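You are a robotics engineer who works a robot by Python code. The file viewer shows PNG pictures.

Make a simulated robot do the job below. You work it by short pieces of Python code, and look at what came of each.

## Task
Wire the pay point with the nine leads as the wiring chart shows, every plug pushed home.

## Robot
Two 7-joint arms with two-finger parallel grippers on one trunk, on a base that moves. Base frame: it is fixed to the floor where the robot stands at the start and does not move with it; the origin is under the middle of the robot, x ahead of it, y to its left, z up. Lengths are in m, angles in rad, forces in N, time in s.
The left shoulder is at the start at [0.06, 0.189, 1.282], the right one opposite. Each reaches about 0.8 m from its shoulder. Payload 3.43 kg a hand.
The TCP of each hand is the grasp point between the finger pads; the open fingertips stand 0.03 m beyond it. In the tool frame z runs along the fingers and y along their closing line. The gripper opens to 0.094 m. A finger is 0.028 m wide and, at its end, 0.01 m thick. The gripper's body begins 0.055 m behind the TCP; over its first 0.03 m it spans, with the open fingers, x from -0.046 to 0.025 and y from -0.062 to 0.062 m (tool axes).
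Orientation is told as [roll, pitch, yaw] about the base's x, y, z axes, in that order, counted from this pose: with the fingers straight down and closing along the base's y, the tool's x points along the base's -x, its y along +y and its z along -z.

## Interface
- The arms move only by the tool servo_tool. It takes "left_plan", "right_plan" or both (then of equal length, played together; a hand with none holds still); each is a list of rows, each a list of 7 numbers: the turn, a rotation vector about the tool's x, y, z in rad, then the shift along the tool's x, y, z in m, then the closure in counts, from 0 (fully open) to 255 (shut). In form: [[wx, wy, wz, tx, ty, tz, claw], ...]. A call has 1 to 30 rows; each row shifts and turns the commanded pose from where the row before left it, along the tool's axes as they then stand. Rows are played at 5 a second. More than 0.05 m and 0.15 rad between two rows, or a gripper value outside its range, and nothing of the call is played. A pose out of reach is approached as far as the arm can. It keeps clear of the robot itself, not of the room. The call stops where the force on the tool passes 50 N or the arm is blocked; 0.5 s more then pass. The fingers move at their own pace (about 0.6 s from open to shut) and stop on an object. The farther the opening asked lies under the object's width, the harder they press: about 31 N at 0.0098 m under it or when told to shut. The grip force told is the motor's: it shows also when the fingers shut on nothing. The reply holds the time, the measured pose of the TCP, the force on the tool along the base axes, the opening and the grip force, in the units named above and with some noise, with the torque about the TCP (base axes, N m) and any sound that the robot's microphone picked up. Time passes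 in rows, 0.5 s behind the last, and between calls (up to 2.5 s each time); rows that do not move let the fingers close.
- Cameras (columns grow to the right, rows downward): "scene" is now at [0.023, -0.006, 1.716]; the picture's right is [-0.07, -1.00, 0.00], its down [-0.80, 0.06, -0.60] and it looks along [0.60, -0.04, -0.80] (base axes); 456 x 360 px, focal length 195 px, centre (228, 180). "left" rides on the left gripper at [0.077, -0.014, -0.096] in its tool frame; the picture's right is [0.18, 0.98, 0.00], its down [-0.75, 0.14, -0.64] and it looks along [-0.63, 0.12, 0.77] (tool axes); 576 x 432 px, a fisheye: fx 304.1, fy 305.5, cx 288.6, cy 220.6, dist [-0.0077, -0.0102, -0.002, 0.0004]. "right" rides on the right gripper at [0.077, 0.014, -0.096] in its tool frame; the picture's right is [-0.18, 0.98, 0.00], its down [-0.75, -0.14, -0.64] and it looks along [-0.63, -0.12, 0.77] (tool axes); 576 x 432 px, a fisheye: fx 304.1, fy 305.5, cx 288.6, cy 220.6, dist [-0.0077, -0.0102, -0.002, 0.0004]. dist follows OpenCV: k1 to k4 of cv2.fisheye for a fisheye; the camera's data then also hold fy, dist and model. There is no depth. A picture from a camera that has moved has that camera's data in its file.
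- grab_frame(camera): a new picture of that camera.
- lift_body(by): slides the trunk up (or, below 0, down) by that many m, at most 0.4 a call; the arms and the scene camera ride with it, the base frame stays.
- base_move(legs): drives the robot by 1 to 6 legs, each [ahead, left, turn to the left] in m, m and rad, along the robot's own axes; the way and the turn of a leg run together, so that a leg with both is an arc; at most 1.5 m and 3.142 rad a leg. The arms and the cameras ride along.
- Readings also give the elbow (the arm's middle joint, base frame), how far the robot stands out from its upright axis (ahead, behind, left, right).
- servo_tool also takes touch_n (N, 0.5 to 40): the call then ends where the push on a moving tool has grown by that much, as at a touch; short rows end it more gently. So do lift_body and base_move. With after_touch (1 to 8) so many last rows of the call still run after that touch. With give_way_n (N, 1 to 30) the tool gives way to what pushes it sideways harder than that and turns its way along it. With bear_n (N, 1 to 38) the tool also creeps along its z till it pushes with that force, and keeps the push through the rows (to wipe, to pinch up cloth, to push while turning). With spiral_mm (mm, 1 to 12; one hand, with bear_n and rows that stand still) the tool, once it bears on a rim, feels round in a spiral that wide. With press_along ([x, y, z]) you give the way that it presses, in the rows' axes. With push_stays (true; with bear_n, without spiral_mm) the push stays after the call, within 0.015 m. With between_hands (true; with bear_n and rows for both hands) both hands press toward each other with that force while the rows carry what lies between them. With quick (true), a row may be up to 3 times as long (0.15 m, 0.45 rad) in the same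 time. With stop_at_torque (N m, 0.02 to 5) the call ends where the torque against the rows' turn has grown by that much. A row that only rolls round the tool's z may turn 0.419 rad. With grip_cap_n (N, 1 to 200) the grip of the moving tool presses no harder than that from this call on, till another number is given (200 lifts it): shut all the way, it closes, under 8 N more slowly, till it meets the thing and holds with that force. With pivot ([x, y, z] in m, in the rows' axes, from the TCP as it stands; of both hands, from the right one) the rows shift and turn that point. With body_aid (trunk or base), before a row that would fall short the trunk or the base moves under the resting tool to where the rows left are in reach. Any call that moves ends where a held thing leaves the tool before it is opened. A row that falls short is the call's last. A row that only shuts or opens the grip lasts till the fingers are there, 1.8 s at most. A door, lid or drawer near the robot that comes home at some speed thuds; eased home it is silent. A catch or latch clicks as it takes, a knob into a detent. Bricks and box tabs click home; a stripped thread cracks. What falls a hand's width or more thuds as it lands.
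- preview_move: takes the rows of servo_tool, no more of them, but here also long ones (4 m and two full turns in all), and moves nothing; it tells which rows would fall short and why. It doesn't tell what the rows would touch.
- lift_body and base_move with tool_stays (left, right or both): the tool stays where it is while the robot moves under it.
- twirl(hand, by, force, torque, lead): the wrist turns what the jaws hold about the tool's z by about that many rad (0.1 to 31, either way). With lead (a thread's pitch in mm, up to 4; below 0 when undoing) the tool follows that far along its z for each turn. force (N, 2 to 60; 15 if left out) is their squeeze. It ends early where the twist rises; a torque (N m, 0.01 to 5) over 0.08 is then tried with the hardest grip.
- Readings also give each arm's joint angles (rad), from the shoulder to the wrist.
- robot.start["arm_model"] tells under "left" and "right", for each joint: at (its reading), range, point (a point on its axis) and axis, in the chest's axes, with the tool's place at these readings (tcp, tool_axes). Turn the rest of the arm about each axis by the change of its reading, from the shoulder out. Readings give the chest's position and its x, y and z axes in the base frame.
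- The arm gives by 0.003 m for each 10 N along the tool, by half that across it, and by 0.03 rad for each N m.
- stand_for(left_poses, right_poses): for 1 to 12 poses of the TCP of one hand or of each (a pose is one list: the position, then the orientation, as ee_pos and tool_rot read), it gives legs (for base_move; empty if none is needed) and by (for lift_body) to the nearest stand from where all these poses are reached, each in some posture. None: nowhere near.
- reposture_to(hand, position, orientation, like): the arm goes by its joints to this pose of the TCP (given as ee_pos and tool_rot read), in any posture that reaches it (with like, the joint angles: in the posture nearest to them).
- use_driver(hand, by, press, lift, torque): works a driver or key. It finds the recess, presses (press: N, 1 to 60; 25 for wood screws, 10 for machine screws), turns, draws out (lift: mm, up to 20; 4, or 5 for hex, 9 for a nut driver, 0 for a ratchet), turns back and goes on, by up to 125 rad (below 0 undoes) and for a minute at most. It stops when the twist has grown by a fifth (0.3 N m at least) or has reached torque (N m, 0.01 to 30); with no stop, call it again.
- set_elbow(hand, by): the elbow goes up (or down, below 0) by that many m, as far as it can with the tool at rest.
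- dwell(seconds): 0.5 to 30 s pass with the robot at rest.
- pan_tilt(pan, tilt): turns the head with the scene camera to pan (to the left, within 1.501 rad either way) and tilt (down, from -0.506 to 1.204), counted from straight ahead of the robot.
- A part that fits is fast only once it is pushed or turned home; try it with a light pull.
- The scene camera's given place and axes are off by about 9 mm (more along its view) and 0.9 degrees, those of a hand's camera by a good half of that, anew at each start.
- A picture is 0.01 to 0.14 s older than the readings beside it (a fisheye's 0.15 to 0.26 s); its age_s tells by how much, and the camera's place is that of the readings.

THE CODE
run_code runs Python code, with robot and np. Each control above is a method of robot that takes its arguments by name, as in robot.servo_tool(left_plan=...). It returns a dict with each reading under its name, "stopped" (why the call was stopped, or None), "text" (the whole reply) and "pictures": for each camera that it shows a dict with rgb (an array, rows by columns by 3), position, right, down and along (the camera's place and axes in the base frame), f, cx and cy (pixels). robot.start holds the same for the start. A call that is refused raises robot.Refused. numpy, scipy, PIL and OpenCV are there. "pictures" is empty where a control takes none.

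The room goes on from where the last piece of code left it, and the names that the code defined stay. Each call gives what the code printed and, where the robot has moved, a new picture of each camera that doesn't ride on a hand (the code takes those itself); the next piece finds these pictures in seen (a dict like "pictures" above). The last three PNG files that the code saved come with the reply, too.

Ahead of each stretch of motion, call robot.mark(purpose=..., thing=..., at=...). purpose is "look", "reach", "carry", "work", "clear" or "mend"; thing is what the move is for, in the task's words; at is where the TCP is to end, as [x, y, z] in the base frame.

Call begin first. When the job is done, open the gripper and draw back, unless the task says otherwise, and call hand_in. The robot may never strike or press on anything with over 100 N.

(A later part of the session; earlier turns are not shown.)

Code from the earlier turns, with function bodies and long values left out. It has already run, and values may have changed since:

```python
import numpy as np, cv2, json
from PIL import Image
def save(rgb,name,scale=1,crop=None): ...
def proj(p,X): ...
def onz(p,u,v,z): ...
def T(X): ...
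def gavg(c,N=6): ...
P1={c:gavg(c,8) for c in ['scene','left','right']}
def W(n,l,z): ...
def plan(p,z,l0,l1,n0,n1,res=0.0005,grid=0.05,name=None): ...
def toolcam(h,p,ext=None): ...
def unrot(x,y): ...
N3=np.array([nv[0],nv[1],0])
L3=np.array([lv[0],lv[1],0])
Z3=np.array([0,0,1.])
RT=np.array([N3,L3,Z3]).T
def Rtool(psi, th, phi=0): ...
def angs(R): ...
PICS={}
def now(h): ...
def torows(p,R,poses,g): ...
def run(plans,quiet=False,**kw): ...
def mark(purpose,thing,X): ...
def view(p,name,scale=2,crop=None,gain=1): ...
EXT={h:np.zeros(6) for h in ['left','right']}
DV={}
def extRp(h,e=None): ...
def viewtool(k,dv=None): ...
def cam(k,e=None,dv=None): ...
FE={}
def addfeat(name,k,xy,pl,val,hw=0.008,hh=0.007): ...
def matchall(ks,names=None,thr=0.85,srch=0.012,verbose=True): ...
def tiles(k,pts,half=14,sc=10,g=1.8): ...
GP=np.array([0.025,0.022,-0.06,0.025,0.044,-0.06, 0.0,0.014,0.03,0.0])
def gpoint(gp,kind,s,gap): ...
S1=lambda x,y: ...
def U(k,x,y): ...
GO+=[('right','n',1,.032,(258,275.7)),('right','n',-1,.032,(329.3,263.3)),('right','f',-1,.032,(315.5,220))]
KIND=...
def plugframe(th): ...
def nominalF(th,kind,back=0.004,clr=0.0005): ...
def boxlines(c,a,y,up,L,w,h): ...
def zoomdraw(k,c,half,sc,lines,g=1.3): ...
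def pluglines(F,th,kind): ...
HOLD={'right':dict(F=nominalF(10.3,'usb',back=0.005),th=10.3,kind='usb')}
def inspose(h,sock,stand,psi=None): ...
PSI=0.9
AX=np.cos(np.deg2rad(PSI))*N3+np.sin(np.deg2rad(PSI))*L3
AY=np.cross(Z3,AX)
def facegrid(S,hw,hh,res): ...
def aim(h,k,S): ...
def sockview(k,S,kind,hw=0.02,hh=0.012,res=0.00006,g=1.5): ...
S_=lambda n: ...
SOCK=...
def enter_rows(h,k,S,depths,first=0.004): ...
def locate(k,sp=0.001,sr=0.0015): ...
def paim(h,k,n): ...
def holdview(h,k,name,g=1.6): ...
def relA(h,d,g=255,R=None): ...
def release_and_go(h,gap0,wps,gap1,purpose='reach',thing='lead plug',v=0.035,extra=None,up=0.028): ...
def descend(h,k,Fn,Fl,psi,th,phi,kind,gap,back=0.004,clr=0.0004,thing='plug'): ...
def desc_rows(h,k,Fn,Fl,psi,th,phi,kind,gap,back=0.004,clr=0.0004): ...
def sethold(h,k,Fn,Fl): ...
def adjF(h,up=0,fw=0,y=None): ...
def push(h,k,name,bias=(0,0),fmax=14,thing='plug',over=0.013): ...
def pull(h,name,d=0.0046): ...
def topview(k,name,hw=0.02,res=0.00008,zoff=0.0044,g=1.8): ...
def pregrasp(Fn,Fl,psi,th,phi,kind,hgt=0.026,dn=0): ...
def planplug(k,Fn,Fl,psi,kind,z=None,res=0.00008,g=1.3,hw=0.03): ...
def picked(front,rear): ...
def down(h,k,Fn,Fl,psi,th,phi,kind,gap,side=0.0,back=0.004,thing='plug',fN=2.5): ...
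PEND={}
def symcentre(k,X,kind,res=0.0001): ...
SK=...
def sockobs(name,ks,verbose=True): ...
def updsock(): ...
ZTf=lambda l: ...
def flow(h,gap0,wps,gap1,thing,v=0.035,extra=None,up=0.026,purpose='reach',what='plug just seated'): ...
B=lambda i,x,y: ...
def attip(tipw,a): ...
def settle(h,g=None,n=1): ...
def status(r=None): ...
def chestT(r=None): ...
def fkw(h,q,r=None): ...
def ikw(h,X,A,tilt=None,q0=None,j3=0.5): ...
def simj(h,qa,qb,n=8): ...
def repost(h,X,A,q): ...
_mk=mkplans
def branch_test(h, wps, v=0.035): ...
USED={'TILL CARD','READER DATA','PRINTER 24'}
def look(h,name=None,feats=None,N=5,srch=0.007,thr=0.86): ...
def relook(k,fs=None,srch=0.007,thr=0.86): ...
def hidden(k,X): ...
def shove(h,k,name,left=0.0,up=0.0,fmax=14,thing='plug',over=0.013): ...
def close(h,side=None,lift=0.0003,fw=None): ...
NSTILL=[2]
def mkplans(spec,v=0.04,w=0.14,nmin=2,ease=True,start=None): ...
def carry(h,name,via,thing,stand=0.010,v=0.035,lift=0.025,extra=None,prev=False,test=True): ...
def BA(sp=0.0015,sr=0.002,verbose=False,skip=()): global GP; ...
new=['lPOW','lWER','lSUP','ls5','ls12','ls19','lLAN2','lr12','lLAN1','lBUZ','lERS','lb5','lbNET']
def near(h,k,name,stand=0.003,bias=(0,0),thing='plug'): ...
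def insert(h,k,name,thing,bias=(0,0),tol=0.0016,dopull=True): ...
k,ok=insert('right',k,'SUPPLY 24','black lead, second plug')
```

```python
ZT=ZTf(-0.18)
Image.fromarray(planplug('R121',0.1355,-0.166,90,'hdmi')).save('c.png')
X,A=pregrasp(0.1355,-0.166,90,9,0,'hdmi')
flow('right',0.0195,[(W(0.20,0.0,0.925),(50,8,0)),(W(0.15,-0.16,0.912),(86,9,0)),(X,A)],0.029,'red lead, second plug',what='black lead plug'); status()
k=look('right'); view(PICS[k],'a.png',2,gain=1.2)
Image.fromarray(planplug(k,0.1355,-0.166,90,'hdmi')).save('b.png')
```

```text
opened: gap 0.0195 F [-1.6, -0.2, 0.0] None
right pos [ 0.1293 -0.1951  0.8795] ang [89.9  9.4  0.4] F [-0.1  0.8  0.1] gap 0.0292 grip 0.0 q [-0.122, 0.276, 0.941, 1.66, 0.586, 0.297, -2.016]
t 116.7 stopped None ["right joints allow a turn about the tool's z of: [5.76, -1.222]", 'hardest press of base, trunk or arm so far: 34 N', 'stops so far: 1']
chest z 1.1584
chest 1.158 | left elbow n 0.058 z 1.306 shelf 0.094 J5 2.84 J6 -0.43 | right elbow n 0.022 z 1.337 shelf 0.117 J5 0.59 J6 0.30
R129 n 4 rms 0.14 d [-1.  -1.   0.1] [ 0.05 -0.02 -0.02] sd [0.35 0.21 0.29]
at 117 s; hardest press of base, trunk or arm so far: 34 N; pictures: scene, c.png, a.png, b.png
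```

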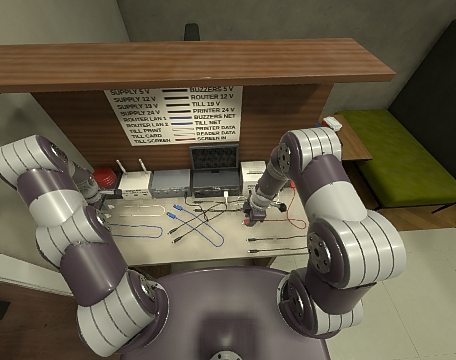

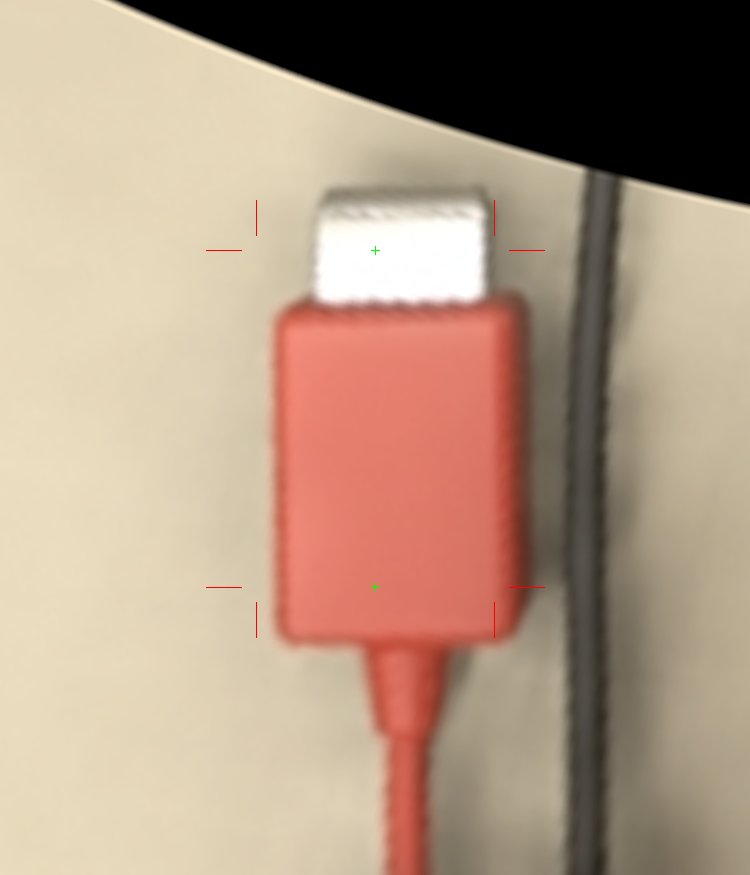

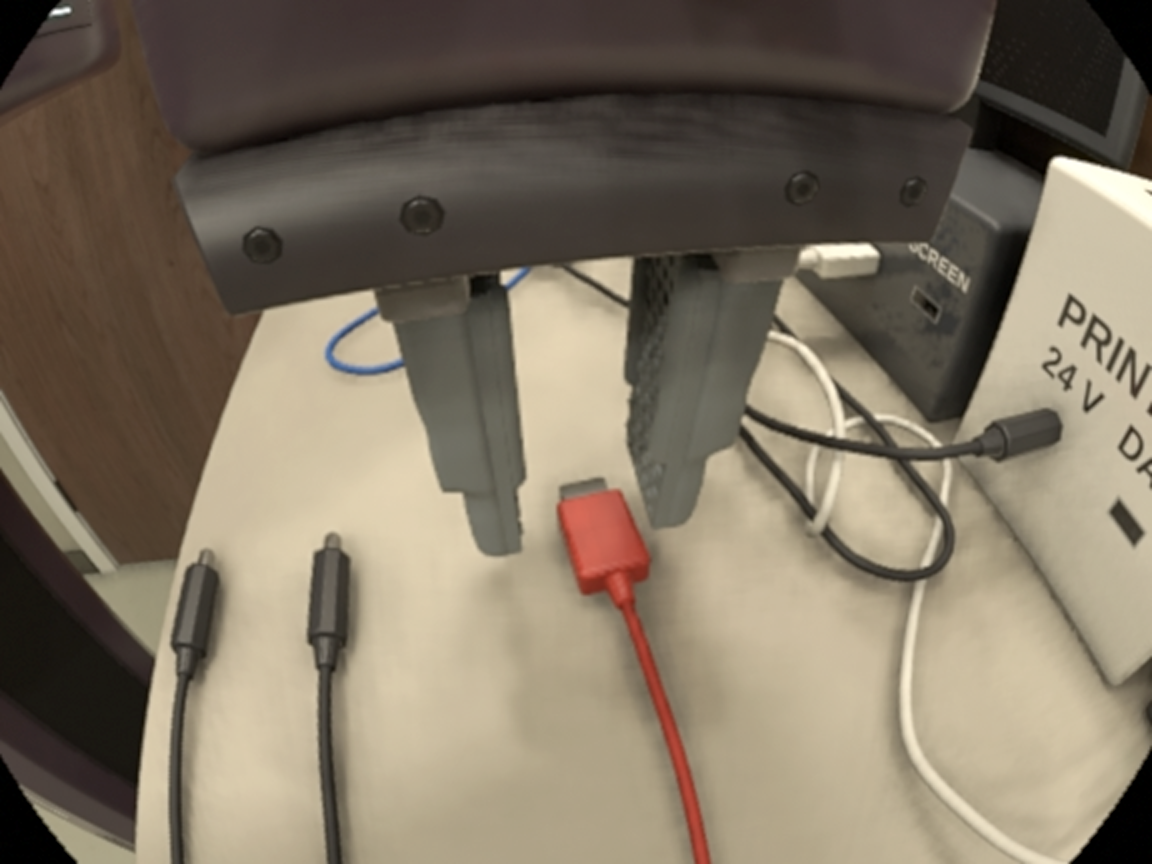

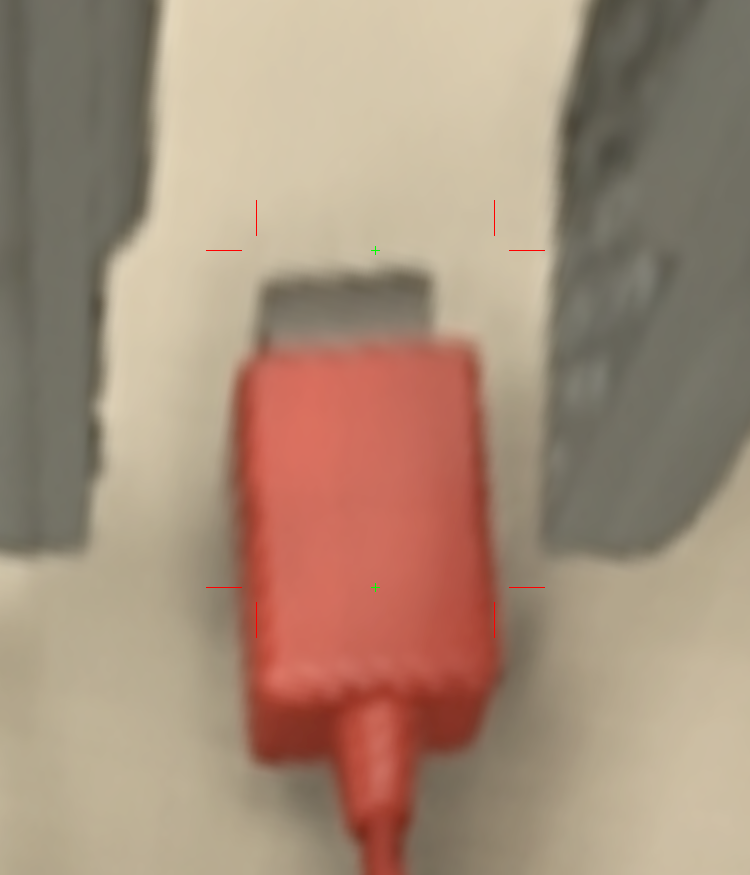

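```python
Fn,Fl,psi=picked((357,345),(380,682))
k=down('right',k,Fn,Fl,psi,9,0,'hdmi',0.029,thing='red lead, second plug'); status(); view(PICS[k],'a.png',4,(170,150,420,340),gain=1.2)
def lowclear(h):
    P=PEND[h]; p,R=viewtool(P['k']); return (p-P['G'])[2]
if lowclear('right')<0.0025: k=close('right')
```

```text
F [ 0.1341 -0.1736  0.8302] psi 93.9 len 0.027
down: stopped in row 6 (right hand): reading-target [ 3.6  0.3 -0.3] F [-0.2, 0.0, 0.5] q [-0.119, 0.353, 0.991, 1.552, 0.602, 0.281, -2.108]
no features
seen-target [1.8 1.2 0.1] tips over counter -0.0 mm ang [93.9  8.9 -0.2]
chest 1.158 | left elbow n 0.058 z 1.306 shelf 0.094 J5 2.84 J6 -0.43 | right elbow n 0.039 z 1.308 shelf 0.110 J5 0.60 J6 0.28
fw 0.0 side 1.1 gap 0.0189 grip 31.0 F [0.0, -0.1, -0.7] None
no features
vision-nominal: fw -0.4 up 0.7 side 1.3
at 120 s; hardest press of base, trunk or arm so far: 34 N; pictures: scene, a.png, b.png
```

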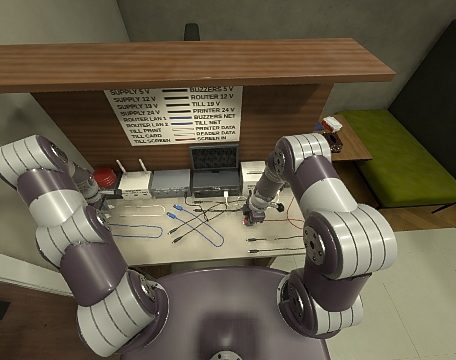

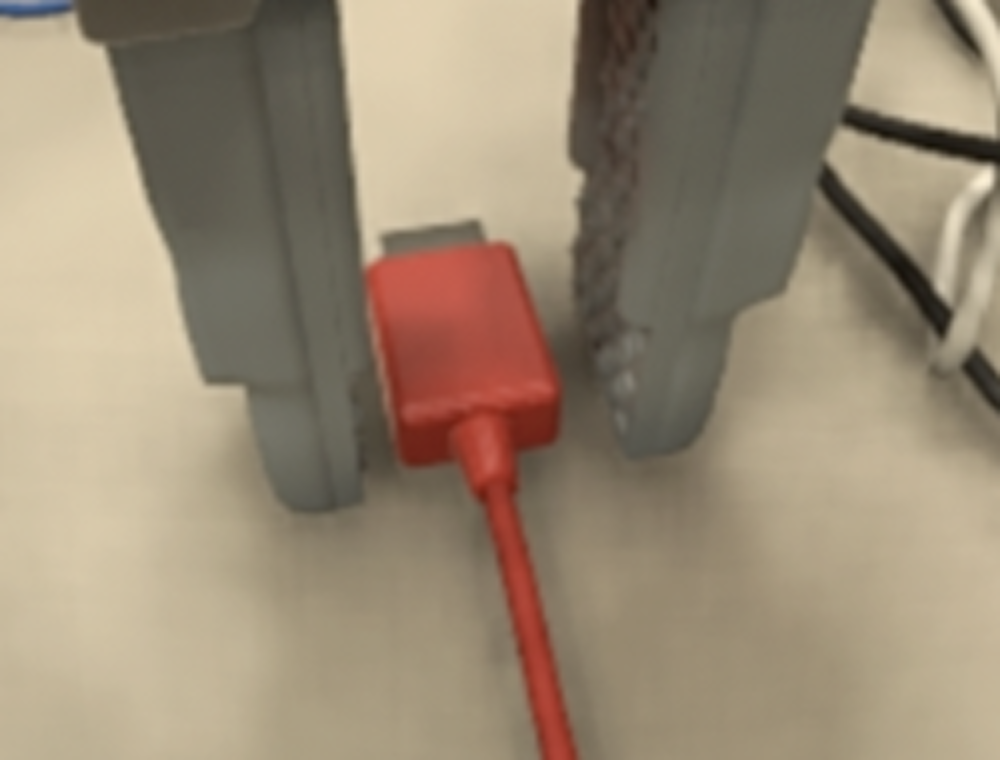

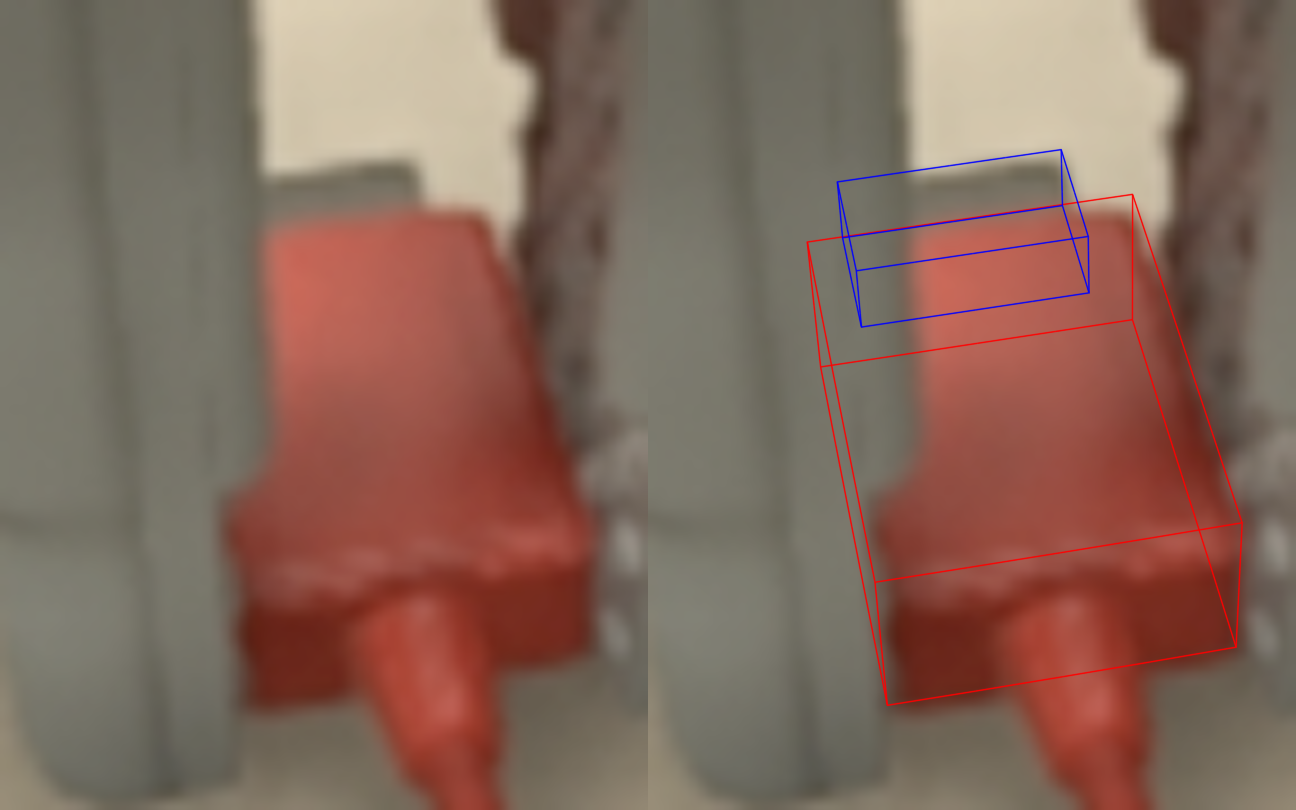

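```python
adjF('right',up=-0.0004,fw=-0.0006,y=-0.0002)
k=carry('right','TILL SCREEN',[(W(0.175,-0.17,0.905),(55,9,0)),(W(0.203,-0.146,0.90),(8,9,0))],'red lead, second plug',lift=0.03)
```

```text
right pos [ 0.2305 -0.143   0.8907] ang [0.9 8.9 0.2] F [ 0.3 -0.3 -0.6] gap 0.0189 grip 30.9 q [-0.314, 0.695, 0.353, 1.702, -0.176, 0.243, 0.461]
t 123.5 stopped None ["right joints allow a turn about the tool's z of: [2.443, -3.491]", 'hardest press of base, trunk or arm so far: 34 N', 'stops so far: 1']
chest 1.158 | left elbow n 0.056 z 1.306 shelf 0.096 J5 2.84 J6 -0.43 | right elbow n 0.069 z 1.331 shelf 0.074 J5 -0.18 J6 0.24
R132 n 22 rms 0.05 d [-0.2  0.4 -0.8] [-0.1   0.05  0.08] sd [0.07 0.08 0.08]
standoff 9.2 left 0.05 up 0.94 mm; yaw 0.02 pitch 0.12 roll 0.15
at 124 s; hardest press of base, trunk or arm so far: 34 N; pictures: scene, a.png, b.png, c.png
```

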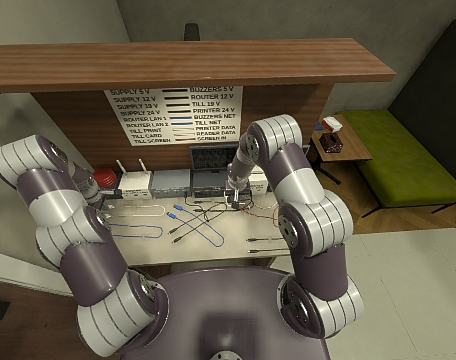

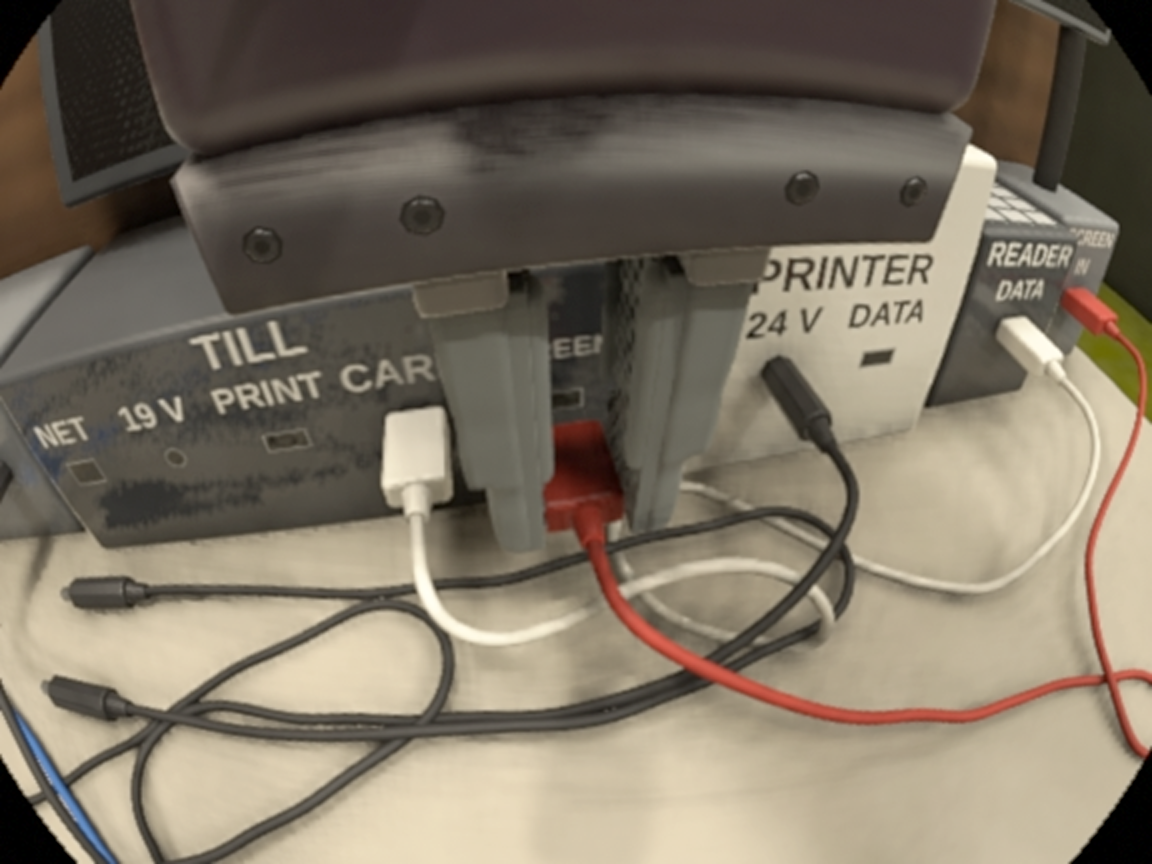

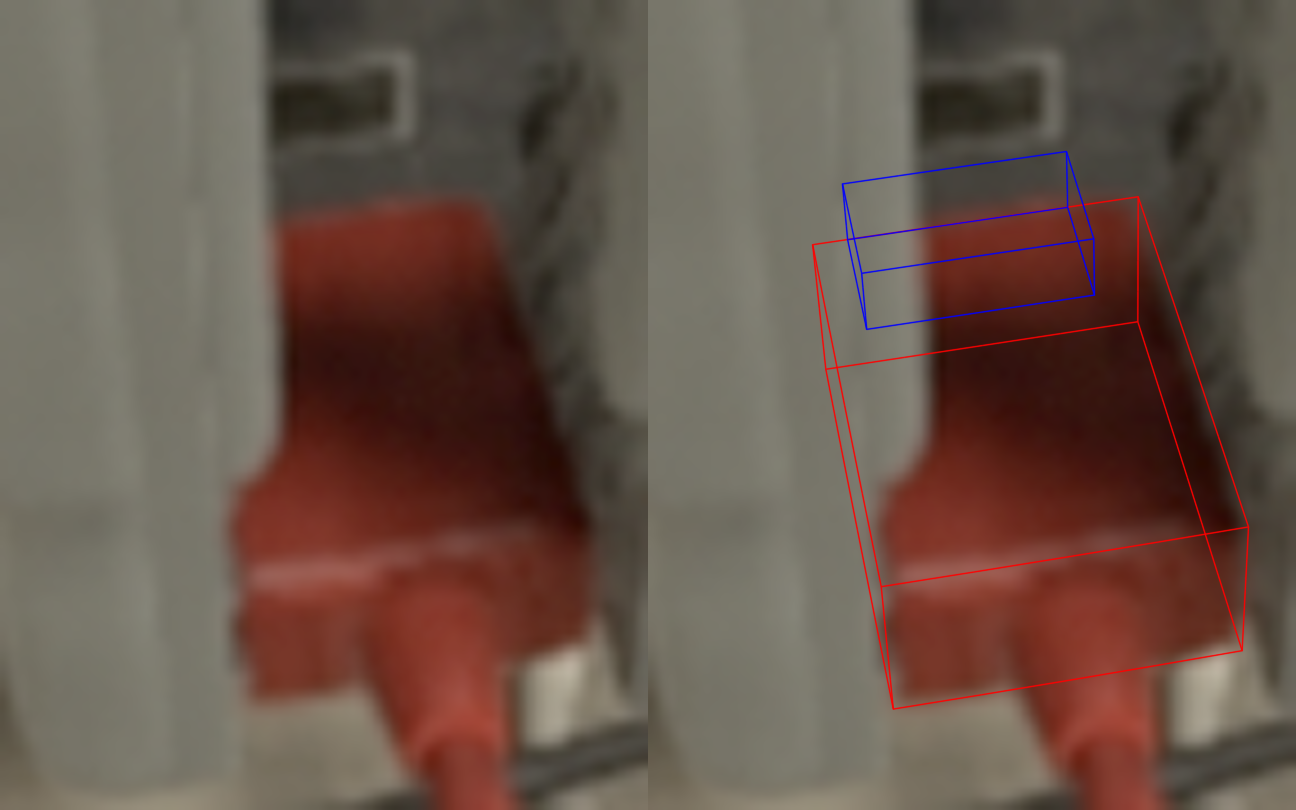

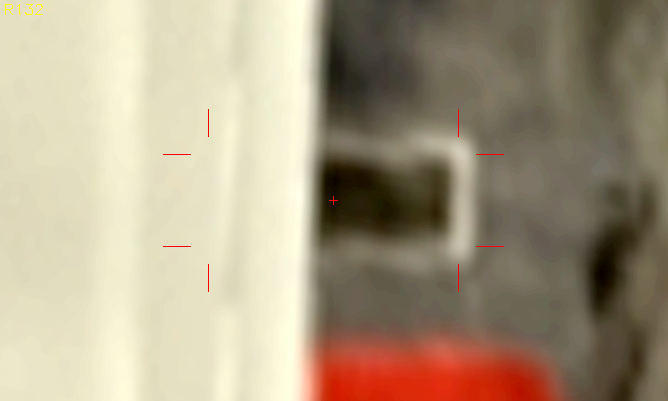

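```python
def direct(h,k,name,thing,gain=0.8,bias=(0,0),tol=0.0013):
    x=aim(h,k,S_(name)); el,eu=x[1]-bias[0],x[2]-bias[1]
    if np.hypot(el,eu)>tol: return insert(h,k,name,thing,bias)
    H=HOLD[h]; nl=KIND[H['kind']]['nl']; d0=x[0]; R=viewtool(k)[1]
    n=int(np.ceil((0.003+nl+0.013)/0.002))
    rows=[relA(h,((d0-0.003)/2,-el*gain/2,-eu*gain/2),R=R)]*2+[relA(h,(0.002,0,0),R=R)]*n
    mark('work',thing+' into '+name,viewtool(k)[0]+AX*(d0+nl))
    r=run({h+'_plan':rows},touch_n=14,quiet=True)
    ok='snap' in r['text'] or 'click' in r['text']; print('push:',(r['stopped'] or 'no stop')[:20],[l for l in r['text'].split('\n') if 'heard' in l or 'leant' in l],'F',(RT.T@np.array(r[h+'_ft_force'])).round(1)); status()
    if ok: USED.add(name)
    k=look(h,name); holdview(h,k,'b.png')
    if ok: k=pull(h,name,d=0.0036)
    return k,ok
k,ok=direct('right',k,'TILL SCREEN','red lead, second plug'); view(PICS[k],'a.png',2,gain=1.3)
ps=gavg('scene',6); plan(ps,0.823,0.3,-0.3,-0.0,0.30,res=0.0005,name='c.png');
```

```text
push: stopped in row 12 (r ['heard: snap'] F [-3.1 -1.4  0.1]
chest 1.158 | left elbow n 0.058 z 1.305 shelf 0.095 J5 2.84 J6 -0.43 | right elbow n 0.077 z 1.321 shelf 0.070 J5 -0.14 J6 0.31
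R133 n 22 rms 0.09 d [-1.1  1.6 -0.2] [-0.04  0.04 -0.02] sd [0.07 0.07 0.06]
standoff -7.4 left -0.31 up -0.20 mm; yaw -0.26 pitch -0.60 roll -0.24
pull: F [ 3.6 -3.3 -1.7] gap 0.0189 None []
R134 n 22 rms 0.09 d [-0.7  0.9 -0.8] [ 0.19 -0.02  0.26] sd [0.07 0.07 0.06]
standoff -7.4 left -0.20 up -0.17 mm; yaw -0.03 pitch 0.02 roll 0.04
at 127 s; hardest press of base, trunk or arm so far: 34 N; pictures: scene, b.png, a.png, c.png
```

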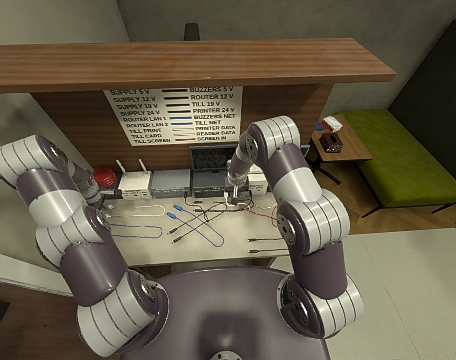

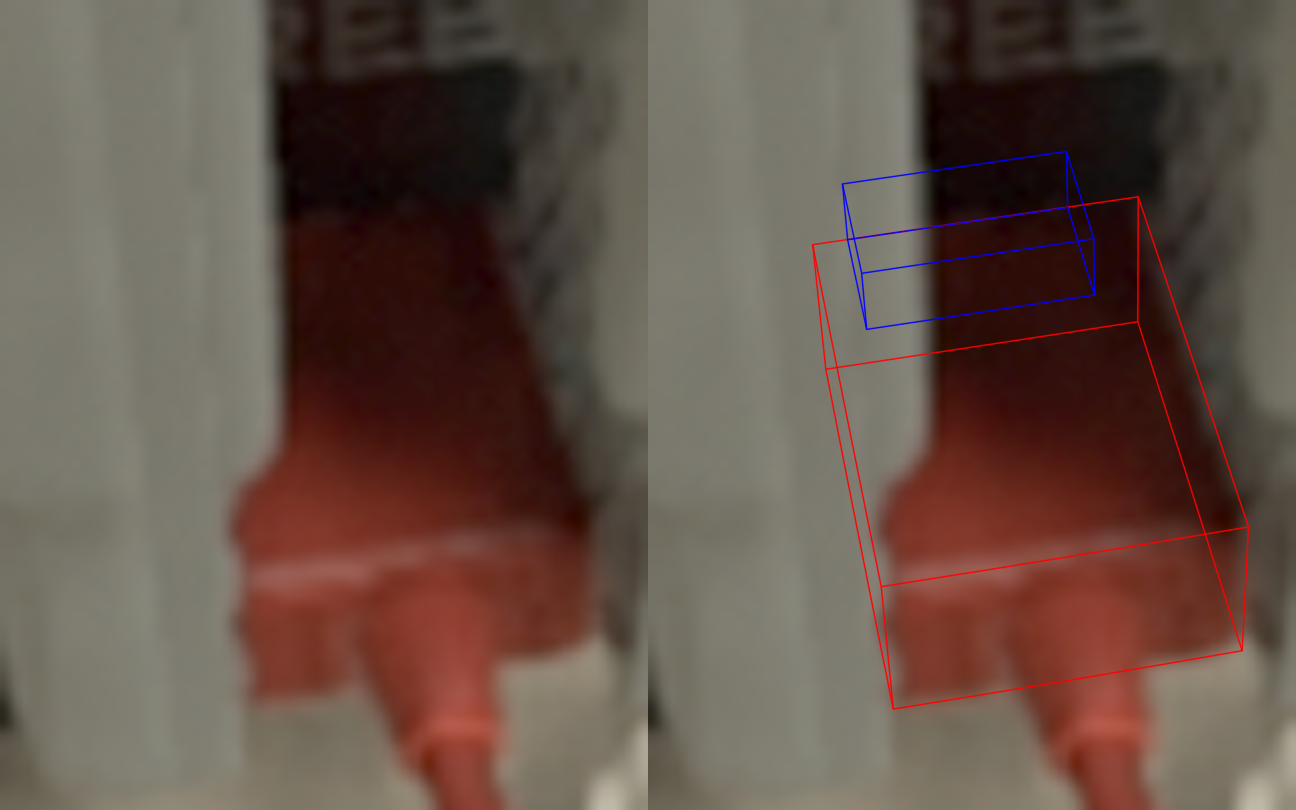

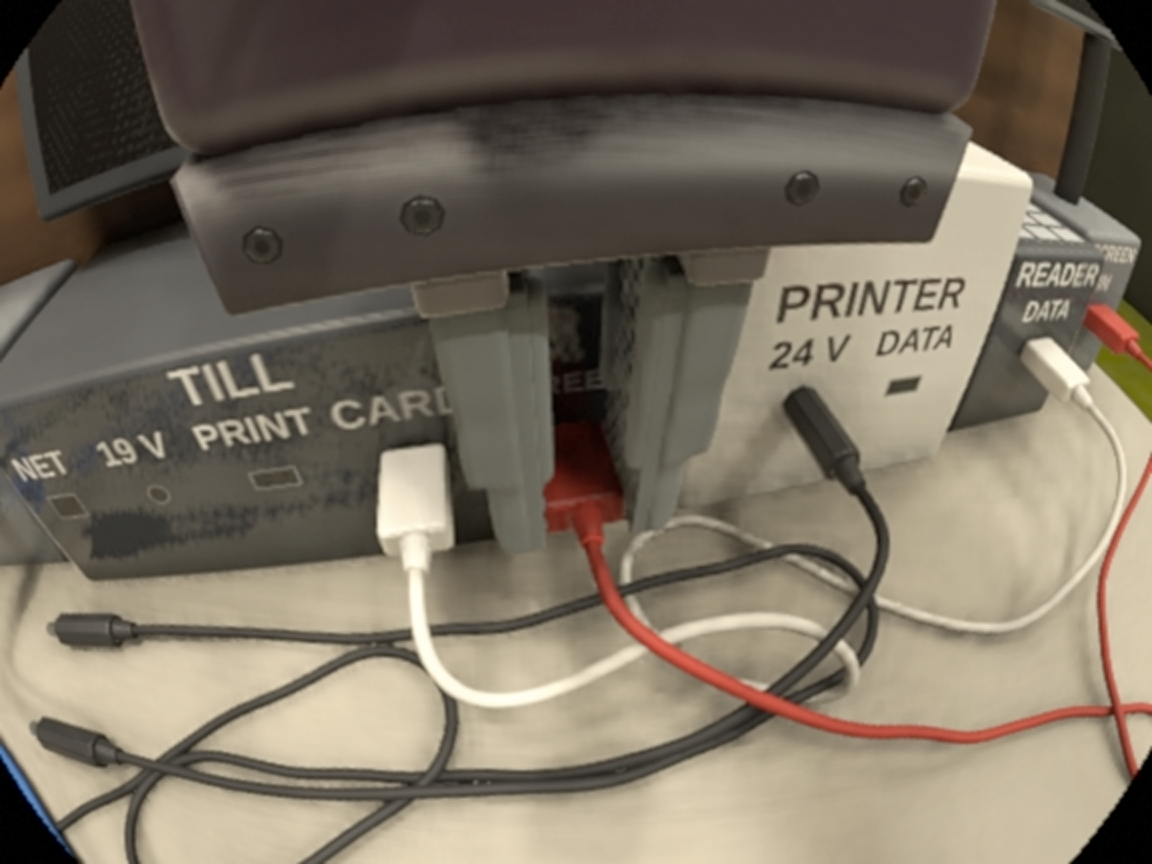

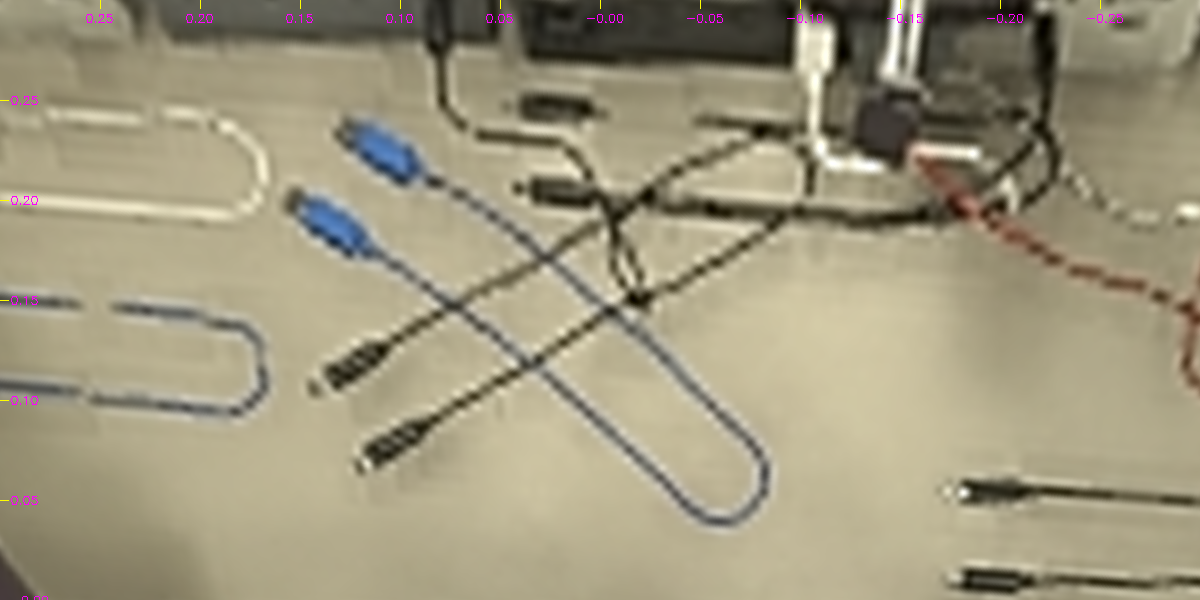

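```python
for xy in [(610,600),(680,638),(800,630),(900,612),(980,615),(1050,680),(1075,780)]:
    print(xy,[T(onz(*U('R128',*xy),z))[:2].round(3).tolist() for z in (0.825,0.835,0.845,0.855)])
for q in [(445,115),(470,135),(560,143),(600,190),(635,280)]:
    X=W(0.30-q[1]*0.0005,0.3-q[0]*0.0005,0.823); uv=proj(ps,X)
    print(q,[(T(onz(ps,*uv,z))[:2]-[0.002,0.001]).round(3).tolist() for z in (0.825,0.835,0.845,0.855)])
plan(cam('R128'),0.826,0.17,-0.10,0.14,0.28,res=0.0002,grid=0.01,name='a.png')
save(np.rot90(PICS['R3']['rgb'],2).copy(),'b.png',7,(0,310,190,432))
save(np.rot90(PICS['R125']['rgb'],2).copy(),'c.png',6,(370,220,576,432))
```

```text
(610, 600) [[0.246, 0.068], [0.24, 0.069], [0.234, 0.071], [0.228, 0.072]]
(680, 638) [[0.23, 0.051], [0.225, 0.054], [0.22, 0.056], [0.216, 0.059]]
(800, 630) [[0.223, 0.017], [0.219, 0.022], [0.215, 0.027], [0.211, 0.032]]
(900, 612) [[0.219, -0.017], [0.215, -0.01], [0.211, -0.002], [0.207, 0.005]]
(980, 615) [[0.209, -0.045], [0.206, -0.036], [0.202, -0.027], [0.199, -0.018]]
(1050, 680) [[0.178, -0.059], [0.176, -0.049], [0.175, -0.039], [0.174, -0.029]]
(1075, 780) [[0.143, -0.051], [0.144, -0.042], [0.146, -0.032], [0.147, -0.023]]
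(445, 115) [[0.239, 0.076], [0.233, 0.074], [0.228, 0.072], [0.222, 0.07]]
(470, 135) [[0.229, 0.064], [0.224, 0.062], [0.218, 0.06], [0.212, 0.058]]
(560, 143) [[0.225, 0.019], [0.22, 0.017], [0.214, 0.016], [0.208, 0.015]]
(600, 190) [[0.202, -0.001], [0.197, -0.002], [0.191, -0.003], [0.186, -0.004]]
(635, 280) [[0.157, -0.019], [0.152, -0.02], [0.147, -0.02], [0.143, -0.021]]
at 127 s; hardest press of base, trunk or arm so far: 34 N; pictures: a.png, b.png, c.png
```

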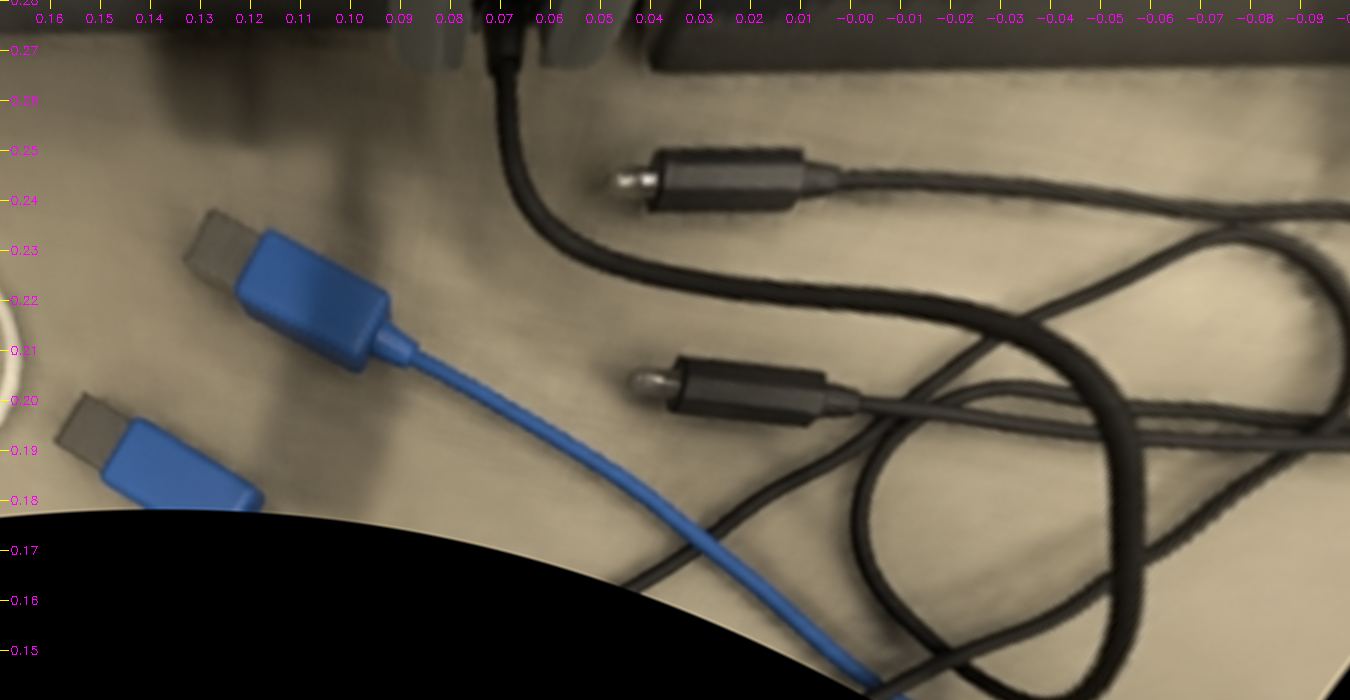

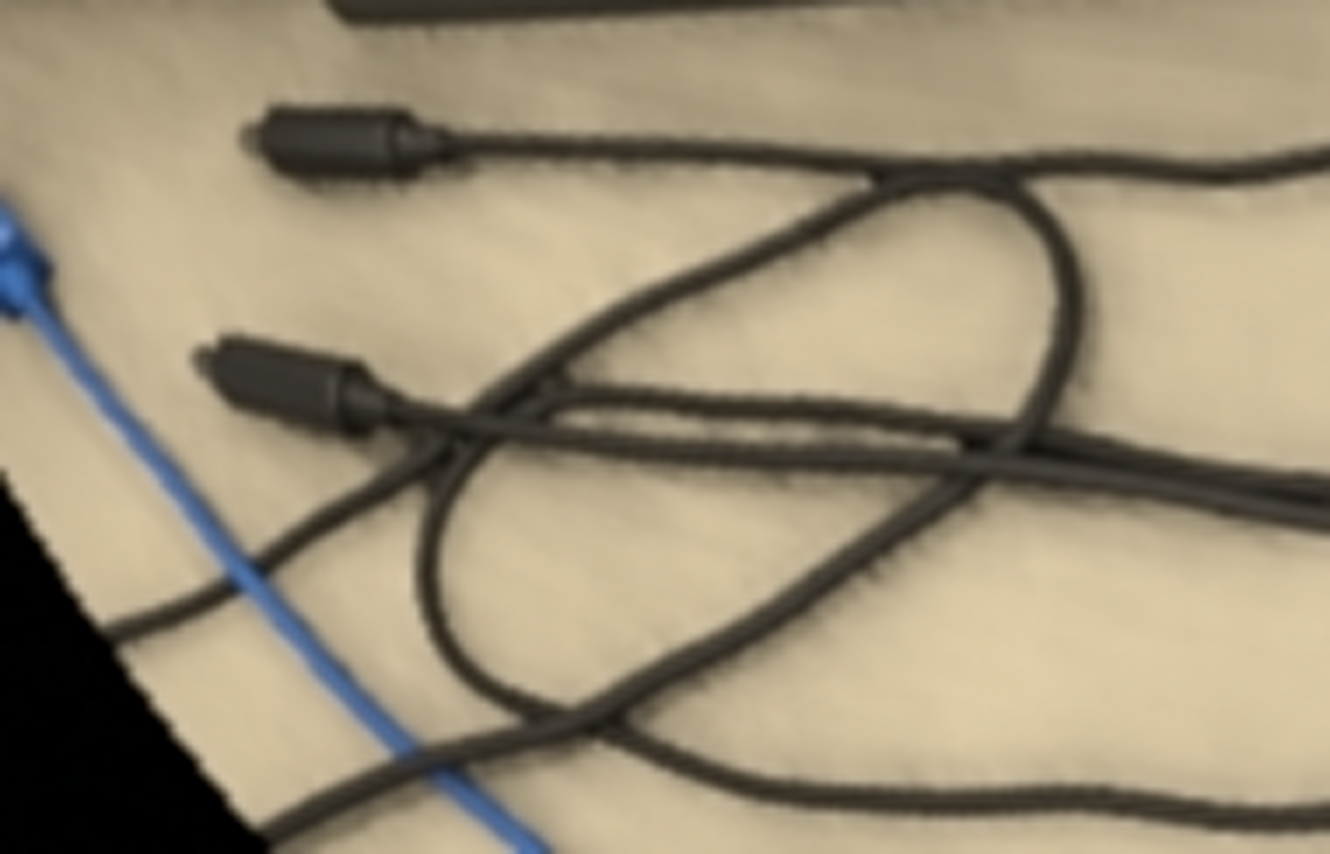

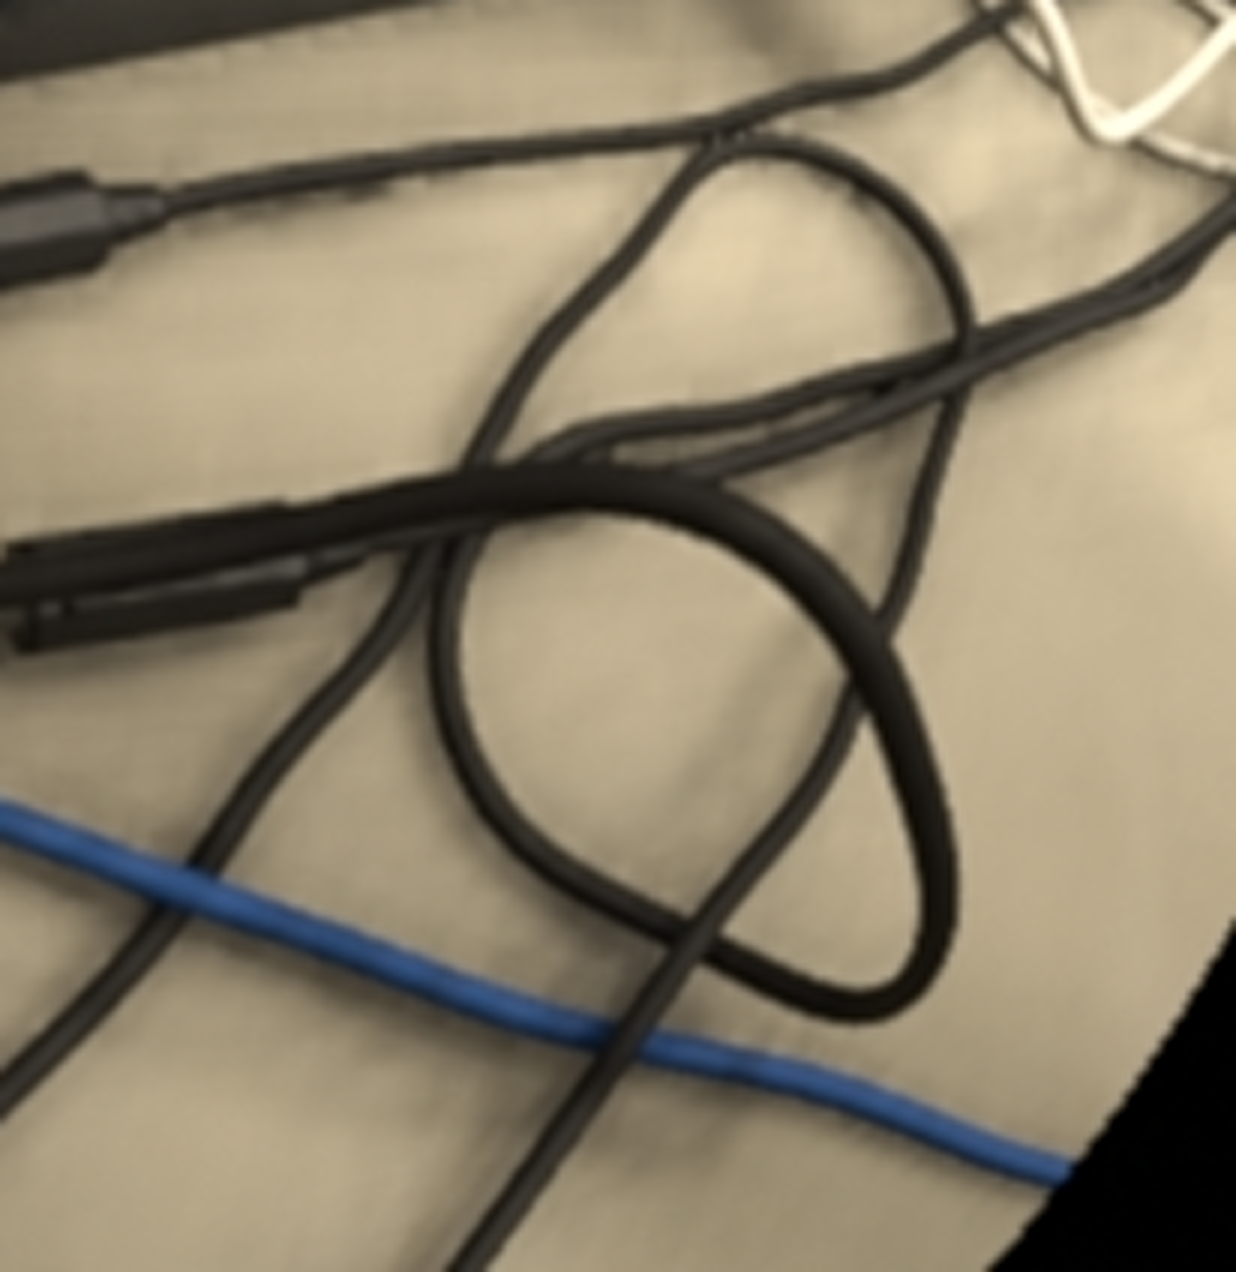

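```python
ZT=ZTf(0.03)
X,A=pregrasp(0.2437,0.039,90.5,6,-12,'dc',hgt=0.038)
print(T(X))
flow('right',0.028,[(W(0.222,-0.07,0.925),(40,8,-4)),(X+Z3*0.012-L3*0.012-N3*0.004,(86,6,-11)),(X,A)],0.0185,'black lead plug by the till',what='red lead plug'); status()
k=look('right'); view(PICS[k],'a.png',2,gain=1.3)
Image.fromarray(planplug(k,0.2437,0.039,90.5,'dc',z=ZT+0.0055)).save('b.png')
```

```text
[0.2299 0.0138 0.8918]
opened: gap 0.028 F [0.4, -0.1, -0.4] None
right pos [0.2262 0.0139 0.8914] ang [ 90.5   6.3 -12. ] F [-0.1  0.3  0.7] gap 0.0189 grip 0.2 q [-0.62, 0.827, 0.265, 1.518, -0.094, 0.295, -0.888]
t 132.1 stopped None ["right joints allow a turn about the tool's z of: [3.84, -2.094]", 'hardest press of base, trunk or arm so far: 34 N', 'stops so far: 1']
chest z 1.1568
chest 1.157 | left elbow n 0.058 z 1.307 shelf 0.094 J5 2.84 J6 -0.43 | right elbow n 0.048 z 1.308 shelf 0.102 J5 -0.09 J6 0.29
R135 n 9 rms 0.13 d [-0.5  0.8  0.8] [-0.09  0.02  0.05] sd [0.18 0.05 0.19]
at 132 s; hardest press of base, trunk or arm so far: 34 N; pictures: scene, a.png, b.png
```

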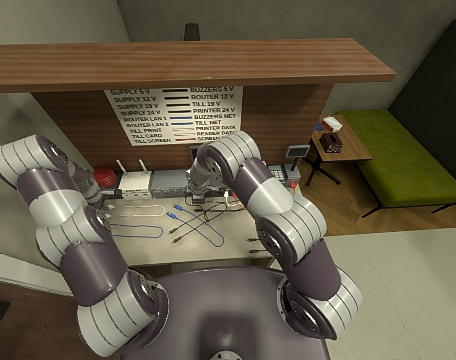

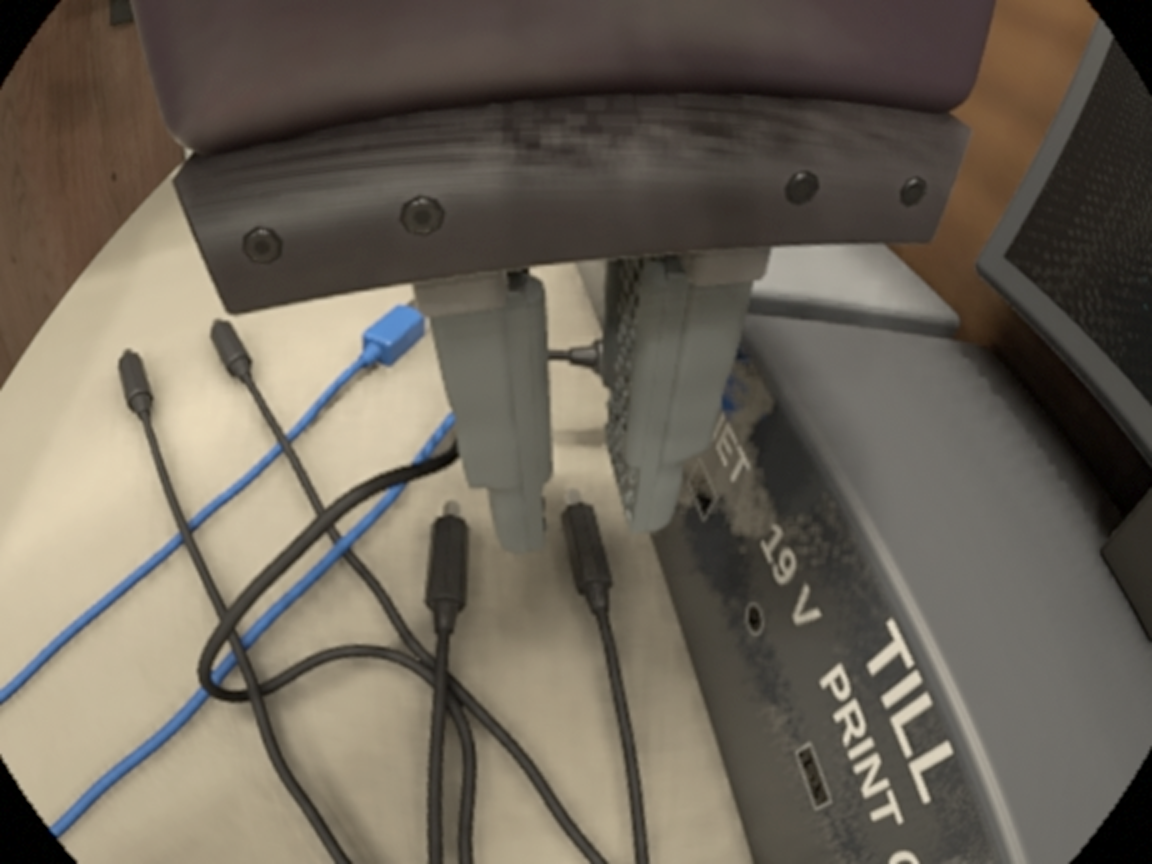

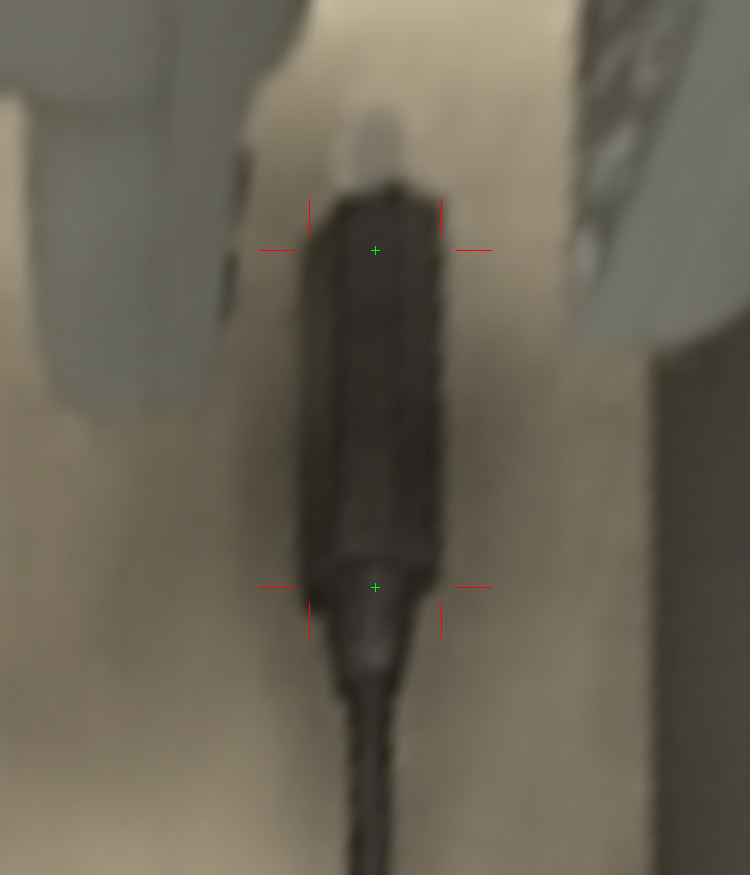

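```python
Fn,Fl,psi=picked((372,232),(370,580))
k=down('right',k,Fn,Fl,psi,6,-11,'dc',0.0185,side=0.0015,thing='black lead plug by the till'); status(); view(PICS[k],'a.png',4,(170,150,420,340),gain=1.5)
```

```text
F [0.2434 0.0404 0.8263] psi 90.2 len 0.0278
down: stopped in row 8 (right hand): reading-target [-0.1  0.   1. ] F [-0.1, 0.1, -0.8] q [-0.611, 0.955, 0.258, 1.41, -0.051, 0.297, -0.935]
R136 n 8 rms 0.23 d [-0.9  0.5 -0.7] [-0.08 -0.01 -0.  ] sd [0.14 0.05 0.13]
seen-target [-0.3  0.2  0.6] tips over counter 0.3 mm ang [ 90.4   6.3 -11. ]
chest 1.157 | left elbow n 0.058 z 1.307 shelf 0.094 J5 2.84 J6 -0.43 | right elbow n 0.062 z 1.272 shelf 0.109 J5 -0.05 J6 0.30
at 135 s; hardest press of base, trunk or arm so far: 34 N; pictures: scene, a.png
```

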